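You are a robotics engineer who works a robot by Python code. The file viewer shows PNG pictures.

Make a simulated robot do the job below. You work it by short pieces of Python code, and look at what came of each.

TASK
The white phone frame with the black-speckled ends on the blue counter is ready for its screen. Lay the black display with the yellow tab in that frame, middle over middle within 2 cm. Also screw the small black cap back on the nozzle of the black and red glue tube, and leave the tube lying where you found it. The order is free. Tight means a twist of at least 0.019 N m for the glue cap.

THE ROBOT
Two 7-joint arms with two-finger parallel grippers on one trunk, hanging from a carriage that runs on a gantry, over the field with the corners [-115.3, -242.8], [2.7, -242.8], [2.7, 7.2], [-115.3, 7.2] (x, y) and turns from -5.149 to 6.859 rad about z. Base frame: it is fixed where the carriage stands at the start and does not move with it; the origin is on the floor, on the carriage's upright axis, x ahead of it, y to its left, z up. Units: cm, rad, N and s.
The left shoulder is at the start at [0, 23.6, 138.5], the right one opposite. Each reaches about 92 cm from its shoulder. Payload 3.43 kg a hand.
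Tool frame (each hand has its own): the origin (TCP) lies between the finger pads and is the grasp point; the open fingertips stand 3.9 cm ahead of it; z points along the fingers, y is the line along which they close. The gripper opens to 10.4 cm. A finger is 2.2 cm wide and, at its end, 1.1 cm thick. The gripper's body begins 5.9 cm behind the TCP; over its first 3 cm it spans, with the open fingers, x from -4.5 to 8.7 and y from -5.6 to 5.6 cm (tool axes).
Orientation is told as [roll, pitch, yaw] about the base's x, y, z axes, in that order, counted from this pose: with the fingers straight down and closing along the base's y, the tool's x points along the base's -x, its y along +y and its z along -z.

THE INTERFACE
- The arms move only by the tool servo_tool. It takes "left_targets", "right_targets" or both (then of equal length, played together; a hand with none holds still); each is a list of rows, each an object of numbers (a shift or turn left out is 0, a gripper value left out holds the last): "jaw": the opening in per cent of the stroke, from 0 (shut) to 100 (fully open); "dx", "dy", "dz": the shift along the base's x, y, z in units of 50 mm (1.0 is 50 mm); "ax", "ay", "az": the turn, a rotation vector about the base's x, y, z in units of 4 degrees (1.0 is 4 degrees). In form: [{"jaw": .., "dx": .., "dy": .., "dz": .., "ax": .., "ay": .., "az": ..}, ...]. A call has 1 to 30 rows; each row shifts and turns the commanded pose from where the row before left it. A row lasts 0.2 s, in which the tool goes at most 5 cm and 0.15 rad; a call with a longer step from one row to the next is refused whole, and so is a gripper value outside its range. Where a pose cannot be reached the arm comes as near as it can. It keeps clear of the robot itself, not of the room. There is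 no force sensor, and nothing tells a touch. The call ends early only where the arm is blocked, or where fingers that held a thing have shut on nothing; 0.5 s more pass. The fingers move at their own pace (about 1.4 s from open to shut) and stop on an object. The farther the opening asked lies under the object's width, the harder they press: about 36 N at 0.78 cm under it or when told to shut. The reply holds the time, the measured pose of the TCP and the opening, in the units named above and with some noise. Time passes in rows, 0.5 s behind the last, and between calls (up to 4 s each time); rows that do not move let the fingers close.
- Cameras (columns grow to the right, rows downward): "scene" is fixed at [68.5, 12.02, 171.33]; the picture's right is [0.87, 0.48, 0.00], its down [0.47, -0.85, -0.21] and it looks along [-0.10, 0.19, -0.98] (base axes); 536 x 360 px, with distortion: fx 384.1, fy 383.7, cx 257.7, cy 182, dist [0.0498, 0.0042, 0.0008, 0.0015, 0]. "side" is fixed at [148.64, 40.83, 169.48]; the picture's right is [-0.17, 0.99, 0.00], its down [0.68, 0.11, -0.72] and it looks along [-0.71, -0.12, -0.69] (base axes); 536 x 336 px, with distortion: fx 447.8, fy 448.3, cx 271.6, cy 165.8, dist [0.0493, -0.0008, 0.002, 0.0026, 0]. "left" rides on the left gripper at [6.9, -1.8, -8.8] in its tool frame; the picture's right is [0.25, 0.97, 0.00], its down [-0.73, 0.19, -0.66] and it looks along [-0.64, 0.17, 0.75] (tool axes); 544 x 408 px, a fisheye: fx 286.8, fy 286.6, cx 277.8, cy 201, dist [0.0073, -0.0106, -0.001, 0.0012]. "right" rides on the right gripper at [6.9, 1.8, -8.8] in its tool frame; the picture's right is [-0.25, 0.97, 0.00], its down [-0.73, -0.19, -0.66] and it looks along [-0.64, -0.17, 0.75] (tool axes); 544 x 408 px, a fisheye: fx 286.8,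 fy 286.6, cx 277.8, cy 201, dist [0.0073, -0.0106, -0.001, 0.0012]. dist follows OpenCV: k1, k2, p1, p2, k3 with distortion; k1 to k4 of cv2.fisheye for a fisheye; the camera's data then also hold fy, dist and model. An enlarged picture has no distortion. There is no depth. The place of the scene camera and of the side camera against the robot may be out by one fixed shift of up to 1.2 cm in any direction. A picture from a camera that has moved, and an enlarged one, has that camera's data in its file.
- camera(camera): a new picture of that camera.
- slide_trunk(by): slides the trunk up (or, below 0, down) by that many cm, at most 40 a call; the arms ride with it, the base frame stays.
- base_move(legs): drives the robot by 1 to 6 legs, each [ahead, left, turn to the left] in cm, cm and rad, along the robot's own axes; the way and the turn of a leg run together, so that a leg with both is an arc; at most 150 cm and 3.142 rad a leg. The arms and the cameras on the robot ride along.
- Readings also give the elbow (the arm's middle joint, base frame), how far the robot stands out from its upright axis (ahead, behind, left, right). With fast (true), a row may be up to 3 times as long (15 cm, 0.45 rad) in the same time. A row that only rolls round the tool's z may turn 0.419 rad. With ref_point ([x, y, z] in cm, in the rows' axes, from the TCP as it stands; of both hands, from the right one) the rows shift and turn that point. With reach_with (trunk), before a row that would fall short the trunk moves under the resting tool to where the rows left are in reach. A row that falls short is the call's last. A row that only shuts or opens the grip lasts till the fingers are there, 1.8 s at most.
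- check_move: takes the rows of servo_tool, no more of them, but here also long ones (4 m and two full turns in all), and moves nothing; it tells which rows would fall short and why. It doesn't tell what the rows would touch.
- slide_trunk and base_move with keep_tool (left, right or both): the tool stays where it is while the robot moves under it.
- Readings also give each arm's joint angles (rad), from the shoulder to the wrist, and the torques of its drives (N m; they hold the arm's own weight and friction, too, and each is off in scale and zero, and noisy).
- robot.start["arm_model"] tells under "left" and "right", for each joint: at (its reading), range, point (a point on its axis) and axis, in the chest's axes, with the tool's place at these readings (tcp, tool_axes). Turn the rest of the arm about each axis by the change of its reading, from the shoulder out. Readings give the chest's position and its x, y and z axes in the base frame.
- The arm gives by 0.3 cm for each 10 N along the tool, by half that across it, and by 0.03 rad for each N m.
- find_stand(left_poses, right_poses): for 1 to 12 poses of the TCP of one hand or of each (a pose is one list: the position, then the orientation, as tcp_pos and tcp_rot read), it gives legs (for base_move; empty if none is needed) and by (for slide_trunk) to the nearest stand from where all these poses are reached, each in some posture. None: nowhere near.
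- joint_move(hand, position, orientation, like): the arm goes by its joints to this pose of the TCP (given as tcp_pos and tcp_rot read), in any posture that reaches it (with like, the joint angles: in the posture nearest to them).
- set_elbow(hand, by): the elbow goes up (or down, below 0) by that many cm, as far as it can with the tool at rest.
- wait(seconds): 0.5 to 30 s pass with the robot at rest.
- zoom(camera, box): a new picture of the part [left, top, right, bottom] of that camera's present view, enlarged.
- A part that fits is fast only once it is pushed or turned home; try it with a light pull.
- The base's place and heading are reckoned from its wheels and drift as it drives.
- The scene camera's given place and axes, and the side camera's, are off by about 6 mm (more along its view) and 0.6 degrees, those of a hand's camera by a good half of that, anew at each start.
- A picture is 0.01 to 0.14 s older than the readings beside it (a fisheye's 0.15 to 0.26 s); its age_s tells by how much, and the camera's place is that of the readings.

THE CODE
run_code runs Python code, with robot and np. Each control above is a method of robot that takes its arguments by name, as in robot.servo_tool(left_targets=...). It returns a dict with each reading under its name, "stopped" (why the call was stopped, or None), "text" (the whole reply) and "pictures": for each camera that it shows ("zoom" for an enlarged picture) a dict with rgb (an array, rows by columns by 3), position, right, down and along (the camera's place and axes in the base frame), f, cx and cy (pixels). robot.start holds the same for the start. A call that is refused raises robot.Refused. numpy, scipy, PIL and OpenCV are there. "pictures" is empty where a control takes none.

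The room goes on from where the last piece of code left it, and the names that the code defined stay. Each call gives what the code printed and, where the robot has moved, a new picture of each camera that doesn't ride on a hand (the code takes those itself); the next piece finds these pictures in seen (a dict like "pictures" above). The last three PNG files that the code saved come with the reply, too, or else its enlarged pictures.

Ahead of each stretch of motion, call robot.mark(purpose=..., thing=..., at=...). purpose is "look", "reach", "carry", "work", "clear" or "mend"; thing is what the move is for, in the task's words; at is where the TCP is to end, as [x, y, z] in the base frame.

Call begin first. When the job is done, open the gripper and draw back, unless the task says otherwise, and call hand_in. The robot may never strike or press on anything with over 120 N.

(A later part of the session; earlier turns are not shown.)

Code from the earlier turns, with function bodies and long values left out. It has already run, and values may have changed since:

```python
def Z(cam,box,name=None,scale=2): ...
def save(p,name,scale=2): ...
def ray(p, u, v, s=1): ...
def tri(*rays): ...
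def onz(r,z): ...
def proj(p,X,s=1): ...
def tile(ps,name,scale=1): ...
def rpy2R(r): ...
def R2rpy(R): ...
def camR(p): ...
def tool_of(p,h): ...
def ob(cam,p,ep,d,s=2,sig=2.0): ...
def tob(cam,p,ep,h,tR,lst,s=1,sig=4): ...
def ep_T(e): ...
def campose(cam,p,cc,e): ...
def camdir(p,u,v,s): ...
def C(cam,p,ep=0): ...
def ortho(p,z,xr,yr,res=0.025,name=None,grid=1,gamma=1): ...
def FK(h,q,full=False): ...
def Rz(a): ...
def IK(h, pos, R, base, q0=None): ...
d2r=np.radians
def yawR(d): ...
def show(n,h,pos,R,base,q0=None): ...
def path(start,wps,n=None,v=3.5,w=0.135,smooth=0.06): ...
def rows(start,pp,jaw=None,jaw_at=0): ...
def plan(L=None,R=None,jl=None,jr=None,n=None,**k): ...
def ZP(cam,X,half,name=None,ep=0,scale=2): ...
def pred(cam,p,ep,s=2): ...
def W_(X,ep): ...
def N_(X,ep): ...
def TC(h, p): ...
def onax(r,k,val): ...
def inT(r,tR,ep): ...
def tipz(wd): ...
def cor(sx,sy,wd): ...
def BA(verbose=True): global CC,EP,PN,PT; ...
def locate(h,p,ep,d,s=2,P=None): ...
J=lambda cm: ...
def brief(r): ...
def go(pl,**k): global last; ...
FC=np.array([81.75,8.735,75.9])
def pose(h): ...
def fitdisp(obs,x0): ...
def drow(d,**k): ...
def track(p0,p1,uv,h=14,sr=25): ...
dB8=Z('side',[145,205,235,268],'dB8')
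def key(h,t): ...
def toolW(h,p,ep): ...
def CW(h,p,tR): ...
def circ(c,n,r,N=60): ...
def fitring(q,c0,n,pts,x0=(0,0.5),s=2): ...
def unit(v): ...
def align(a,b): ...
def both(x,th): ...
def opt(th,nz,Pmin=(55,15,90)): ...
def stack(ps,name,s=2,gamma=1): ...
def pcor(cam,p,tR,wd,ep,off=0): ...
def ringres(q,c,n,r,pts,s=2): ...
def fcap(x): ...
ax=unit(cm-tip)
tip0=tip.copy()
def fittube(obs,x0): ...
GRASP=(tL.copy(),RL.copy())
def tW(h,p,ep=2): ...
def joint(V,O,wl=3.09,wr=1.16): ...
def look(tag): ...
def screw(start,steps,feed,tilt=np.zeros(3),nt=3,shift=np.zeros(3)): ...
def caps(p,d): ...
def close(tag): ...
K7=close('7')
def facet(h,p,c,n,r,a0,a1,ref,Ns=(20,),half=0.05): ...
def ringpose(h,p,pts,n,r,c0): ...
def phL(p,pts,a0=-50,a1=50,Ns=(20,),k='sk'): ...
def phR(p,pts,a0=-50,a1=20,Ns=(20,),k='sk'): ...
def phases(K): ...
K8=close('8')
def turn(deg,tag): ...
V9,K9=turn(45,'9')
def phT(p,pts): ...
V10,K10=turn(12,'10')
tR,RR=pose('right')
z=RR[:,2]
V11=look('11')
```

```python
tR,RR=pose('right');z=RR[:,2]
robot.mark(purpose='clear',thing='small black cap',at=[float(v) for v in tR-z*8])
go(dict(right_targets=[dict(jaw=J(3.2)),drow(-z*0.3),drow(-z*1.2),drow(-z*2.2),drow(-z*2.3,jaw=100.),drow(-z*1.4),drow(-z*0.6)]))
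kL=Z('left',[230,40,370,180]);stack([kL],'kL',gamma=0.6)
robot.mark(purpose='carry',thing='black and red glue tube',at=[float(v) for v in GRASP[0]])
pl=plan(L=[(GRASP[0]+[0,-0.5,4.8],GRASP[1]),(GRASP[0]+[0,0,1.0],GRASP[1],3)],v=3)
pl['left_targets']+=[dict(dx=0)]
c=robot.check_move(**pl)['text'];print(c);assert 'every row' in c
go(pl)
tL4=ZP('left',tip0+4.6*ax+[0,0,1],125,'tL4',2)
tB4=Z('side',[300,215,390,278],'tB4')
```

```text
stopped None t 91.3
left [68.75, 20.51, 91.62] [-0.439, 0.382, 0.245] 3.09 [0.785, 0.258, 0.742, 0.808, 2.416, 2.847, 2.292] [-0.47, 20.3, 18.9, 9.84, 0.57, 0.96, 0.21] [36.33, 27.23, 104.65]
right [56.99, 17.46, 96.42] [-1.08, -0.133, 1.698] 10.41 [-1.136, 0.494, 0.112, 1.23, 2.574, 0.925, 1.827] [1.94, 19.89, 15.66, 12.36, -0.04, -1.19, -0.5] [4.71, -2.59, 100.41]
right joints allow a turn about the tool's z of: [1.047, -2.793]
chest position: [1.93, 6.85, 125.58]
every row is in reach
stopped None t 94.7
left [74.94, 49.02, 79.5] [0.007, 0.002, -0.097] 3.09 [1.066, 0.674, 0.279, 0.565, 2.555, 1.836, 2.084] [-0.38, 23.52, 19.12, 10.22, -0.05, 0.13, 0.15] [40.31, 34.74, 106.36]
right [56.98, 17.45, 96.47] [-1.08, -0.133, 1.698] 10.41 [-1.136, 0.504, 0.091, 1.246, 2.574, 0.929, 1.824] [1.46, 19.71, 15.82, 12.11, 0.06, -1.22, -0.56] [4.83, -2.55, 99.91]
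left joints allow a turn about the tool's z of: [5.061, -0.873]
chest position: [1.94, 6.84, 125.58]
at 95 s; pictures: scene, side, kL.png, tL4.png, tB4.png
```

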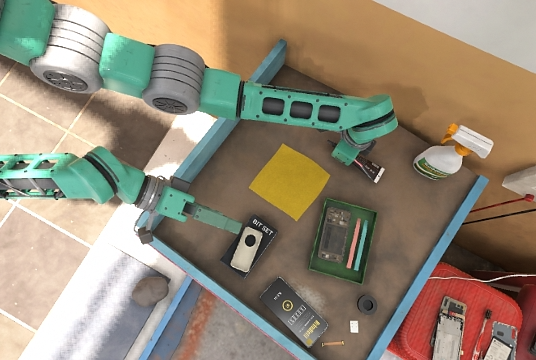

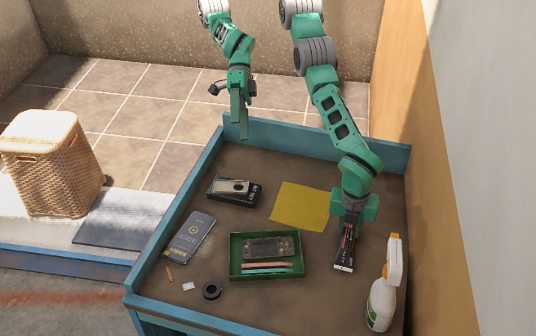

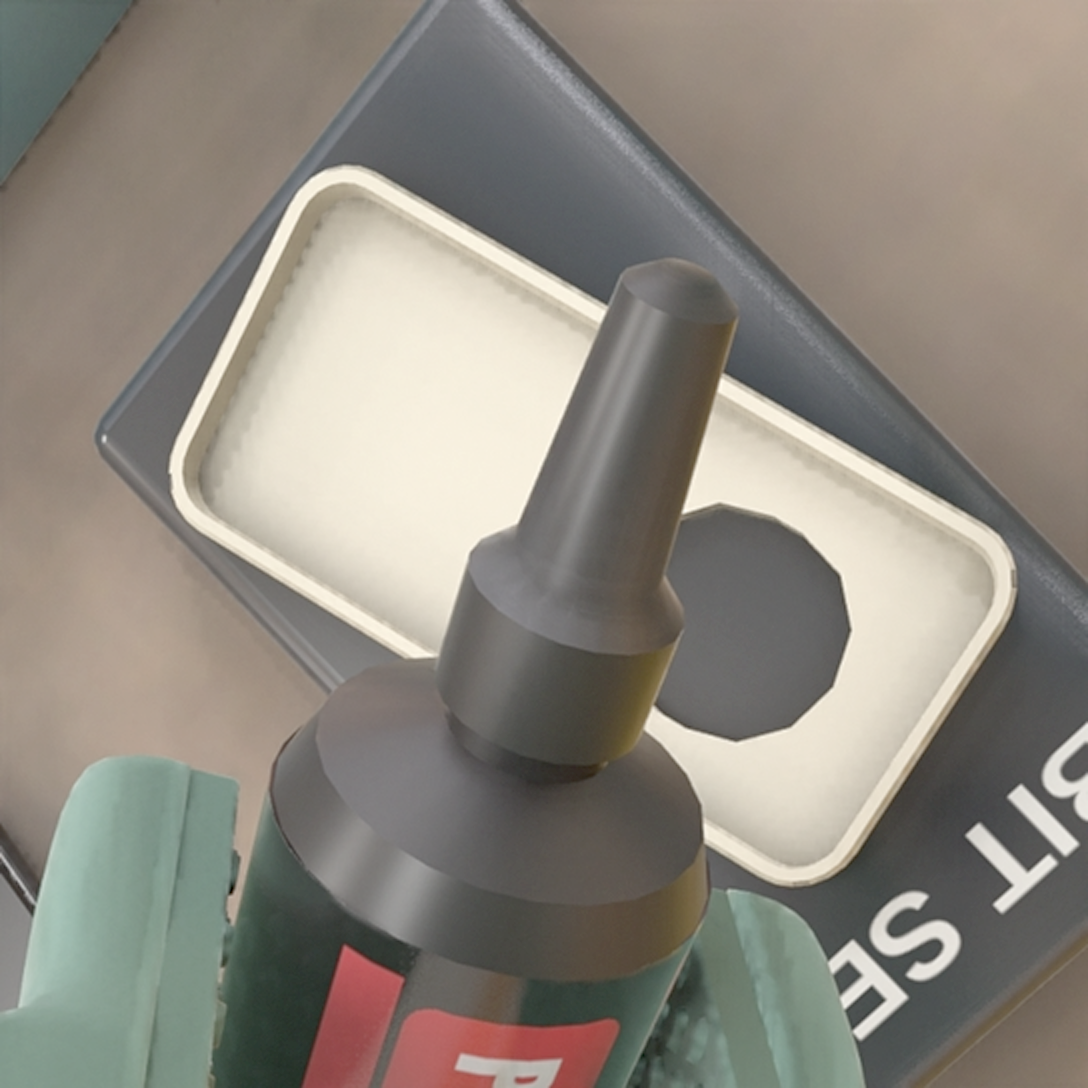

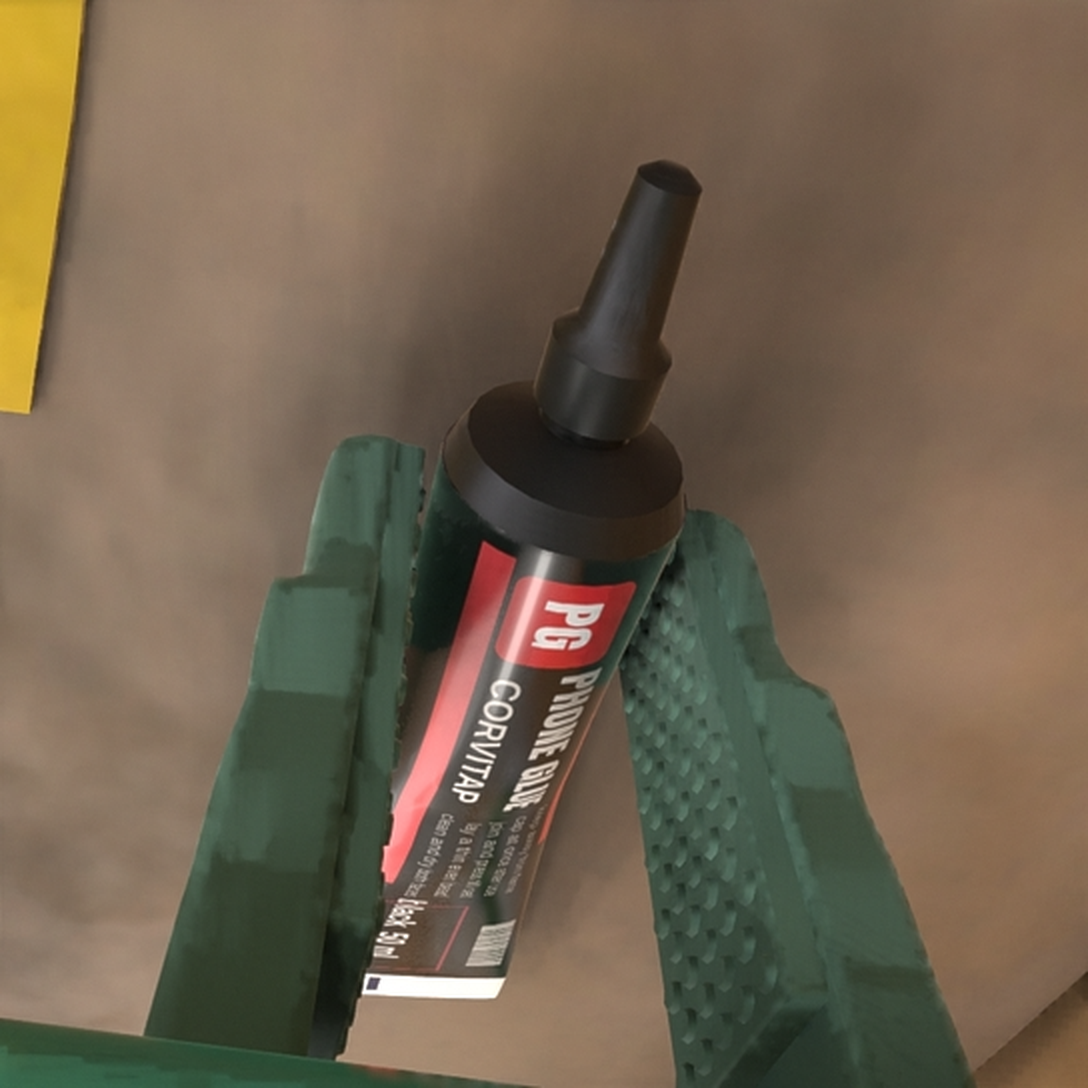

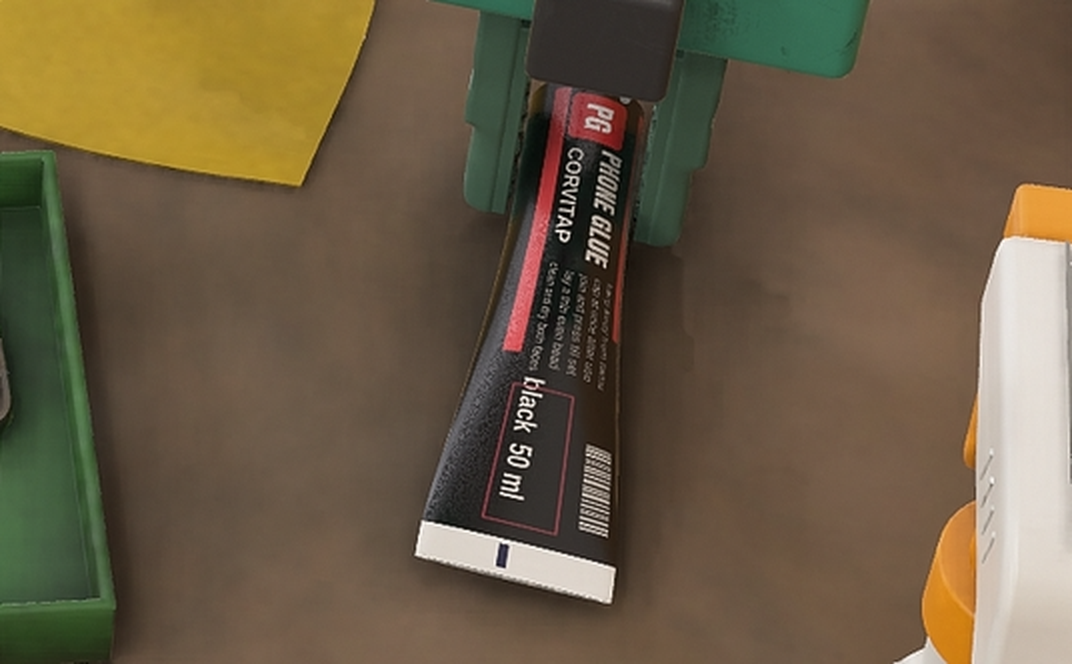

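```python
go(dict(left_targets=[drow((-0.04,-0.05,-0.35)),drow((-0.04,-0.05,-0.35)),drow((0,0,-0.22)),drow((0,0,-0.1))]))
tL,RL=pose('left');end=tL+[-7,-3,14]
robot.mark(purpose='clear',thing='black and red glue tube',at=[float(v) for v in end])
rw=rows((tL,RL),path((tL,RL),[(tL+[0,0,4.5],RL,2.2),(end,RL)]))
for r_ in rw[5:]:r_['jaw']=100.
go(dict(left_targets=[dict(jaw=J(4.3)),drow((0,0,0))]+rw))
brief(robot.wait(seconds=1.0))
tA5=Z('scene',[300,128,390,188],'tA5')
tB5=Z('side',[300,215,390,278],'tB5')
dA10=Z('scene',[245,270,345,355],'dA10')
```

```text
stopped None t 95.7
left [75.05, 48.92, 78.53] [0.009, -0.003, -0.096] 3.09 [1.065, 0.689, 0.251, 0.553, 2.574, 1.798, 2.103] [-0.7, 23.02, 17.27, 9.01, 0.05, 0.13, 0.17] [40.34, 34.8, 106.61]
right [57.03, 17.43, 96.46] [-1.08, -0.133, 1.698] 10.41 [-1.136, 0.504, 0.091, 1.246, 2.574, 0.927, 1.826] [1.39, 20.13, 15.86, 12.68, 0.1, -1.28, -0.54] [4.83, -2.55, 99.91]
left joints allow a turn about the tool's z of: [5.061, -0.873]
chest position: [1.94, 6.85, 125.58]
stopped None t 98.8
left [68.07, 46.02, 92.31] [0.003, 0.0, -0.096] 10.38 [1.065, 0.188, 0.827, 0.908, 2.164, 2.485, 1.688] [-0.2, 19.44, 18.56, 9.29, -0.11, 0.34, 0.19] [34.07, 32.27, 104.44]
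right [57.03, 17.42, 96.46] [-1.08, -0.133, 1.698] 10.41 [-1.136, 0.504, 0.091, 1.246, 2.574, 0.929, 1.824] [1.45, 20.51, 16.08, 12.53, 0.12, -1.09, -0.49] [4.83, -2.55, 99.91]
left joints allow a turn about the tool's z of: [4.887, -1.396]
chest position: [1.94, 6.85, 125.58]
stopped None t 99.8
left [68.07, 46.02, 92.29] [0.003, 0.0, -0.096] 10.38 [1.065, 0.188, 0.827, 0.908, 2.164, 2.485, 1.688] [-0.05, 19.34, 18.54, 9.82, -0.05, 0.22, 0.22] [34.07, 32.27, 104.44]
right [57.03, 17.42, 96.45] [-1.08, -0.133, 1.698] 10.41 [-1.136, 0.504, 0.091, 1.246, 2.574, 0.929, 1.824] [1.28, 20.08, 15.21, 12.44, 0.11, -1.2, -0.5] [4.83, -2.55, 99.91]
chest position: [1.94, 6.85, 125.58]
at 100 s; pictures: scene, side, tA5.png, tB5.png, dA10.png
```

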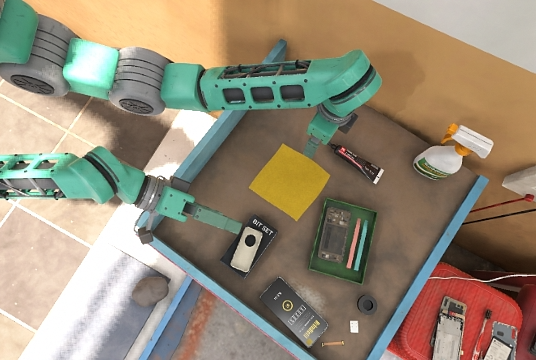

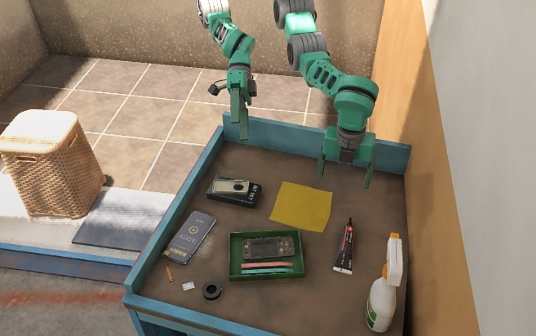

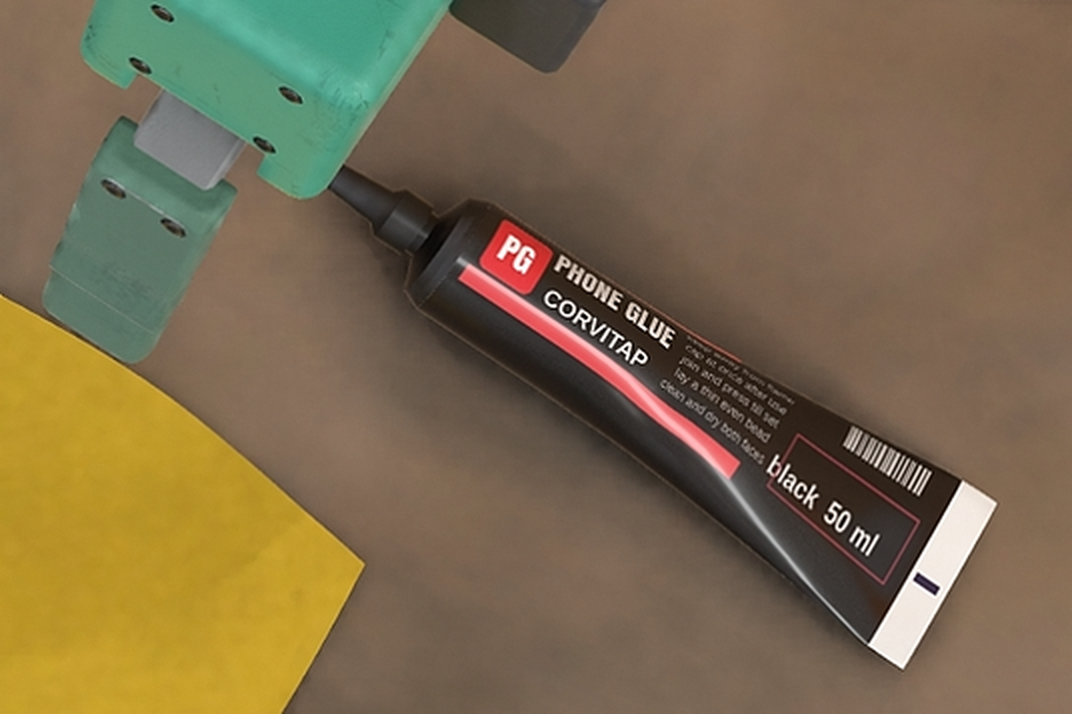

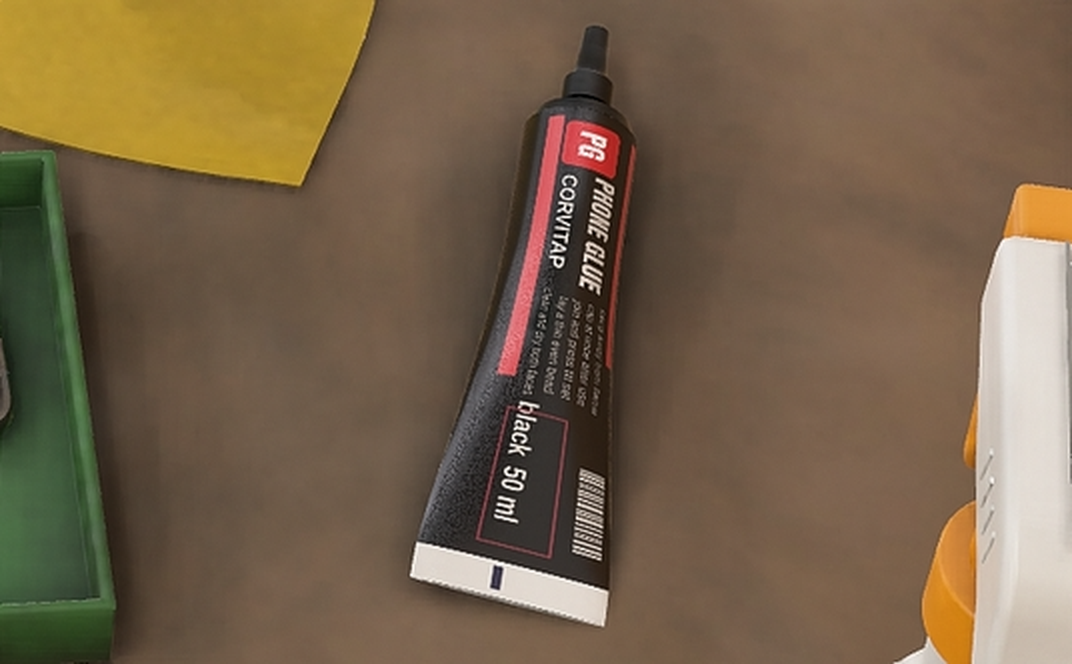

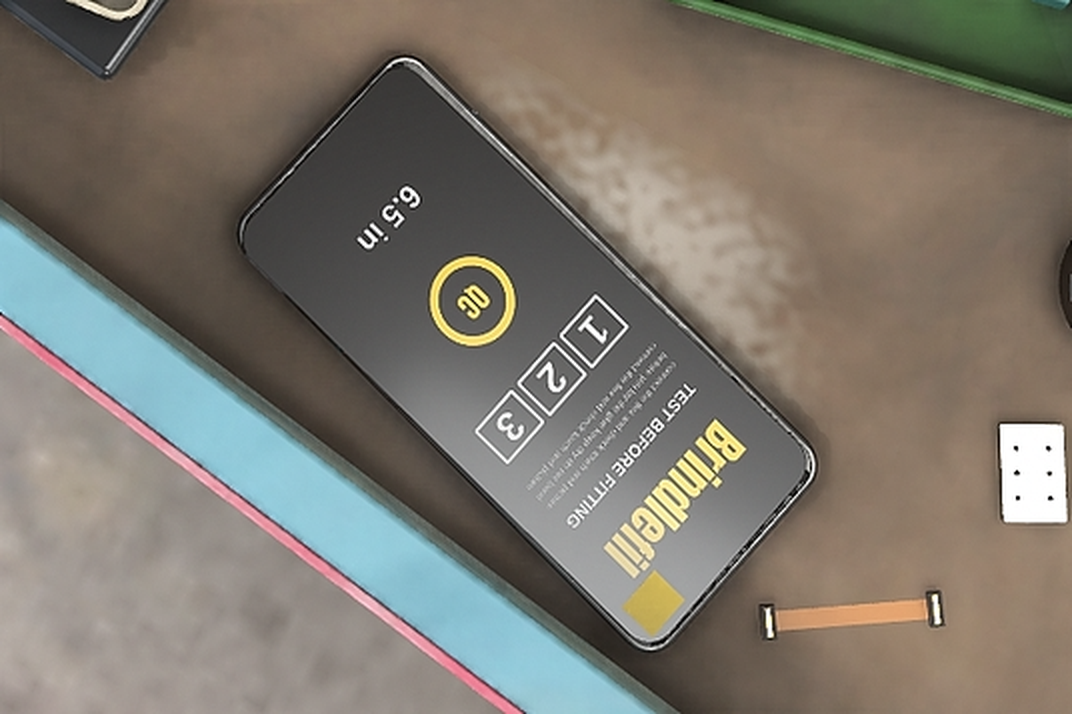

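```python
for k,a,b in(('PG',(516,256),(591,147)),('mark',(926,584),(497,578))):print(k,tri(ray(C('scene',tA5),*a,2),ray(C('side',tB5),*b,2))[0]-PT[k])
dB10=Z('side',[145,205,235,268],'dB10')
x=fitdisp([(C('side',dB10),{k:track(dB8,dB10,v) for k,v in {'QC':(572,263),'n1':(571,375),'n2':(508,351),'n1tl':(585,405),'tab':(287,502)}.items()}),(C('scene',dA10),{'QC':(473,302),'n1':(594,330),'n2':(552,378),'tab':(652,603)})],[81.7,8.7,76.3,0,0,d2r(-104.85)])
print('display - frame middle',x[:2]-FC[:2]-[0.05,0.07])
kE=ZP('left',tip0+2*ax,36,'kE',2)
```

```text
PG [ 0.155 -0.183 -0.004]
mark [ 0.189  0.058 -0.014]
[81.707  8.74  76.295] [  -0.032   -0.251 -104.768] 1.8134961049236153
display - frame middle [-0.093 -0.065]
at 100 s; pictures: dB10.png, kE.png
```

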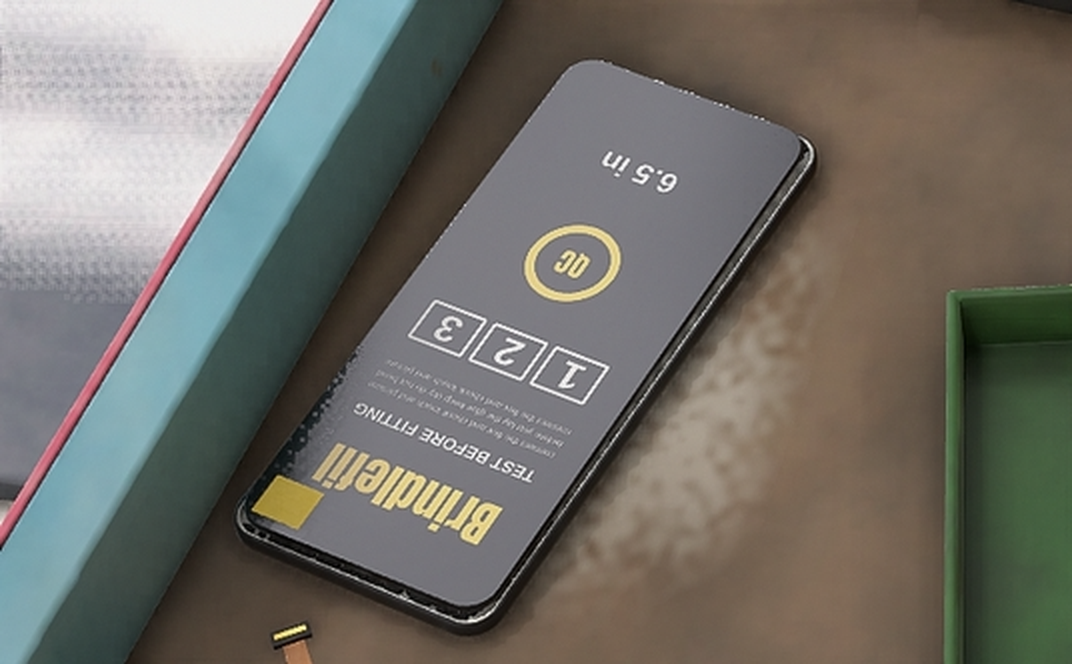

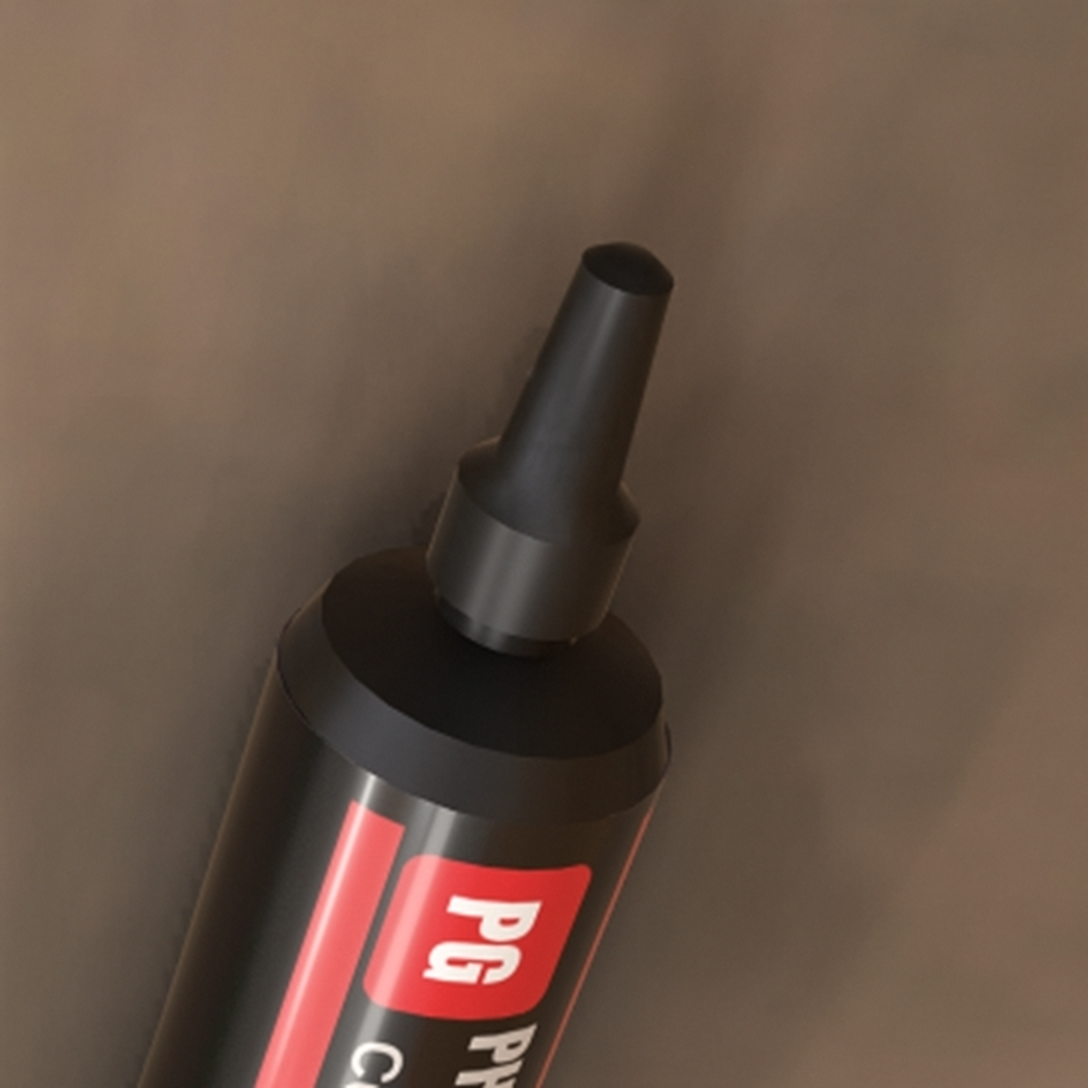

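Request:
hand_in()

```text
Handed in.
```

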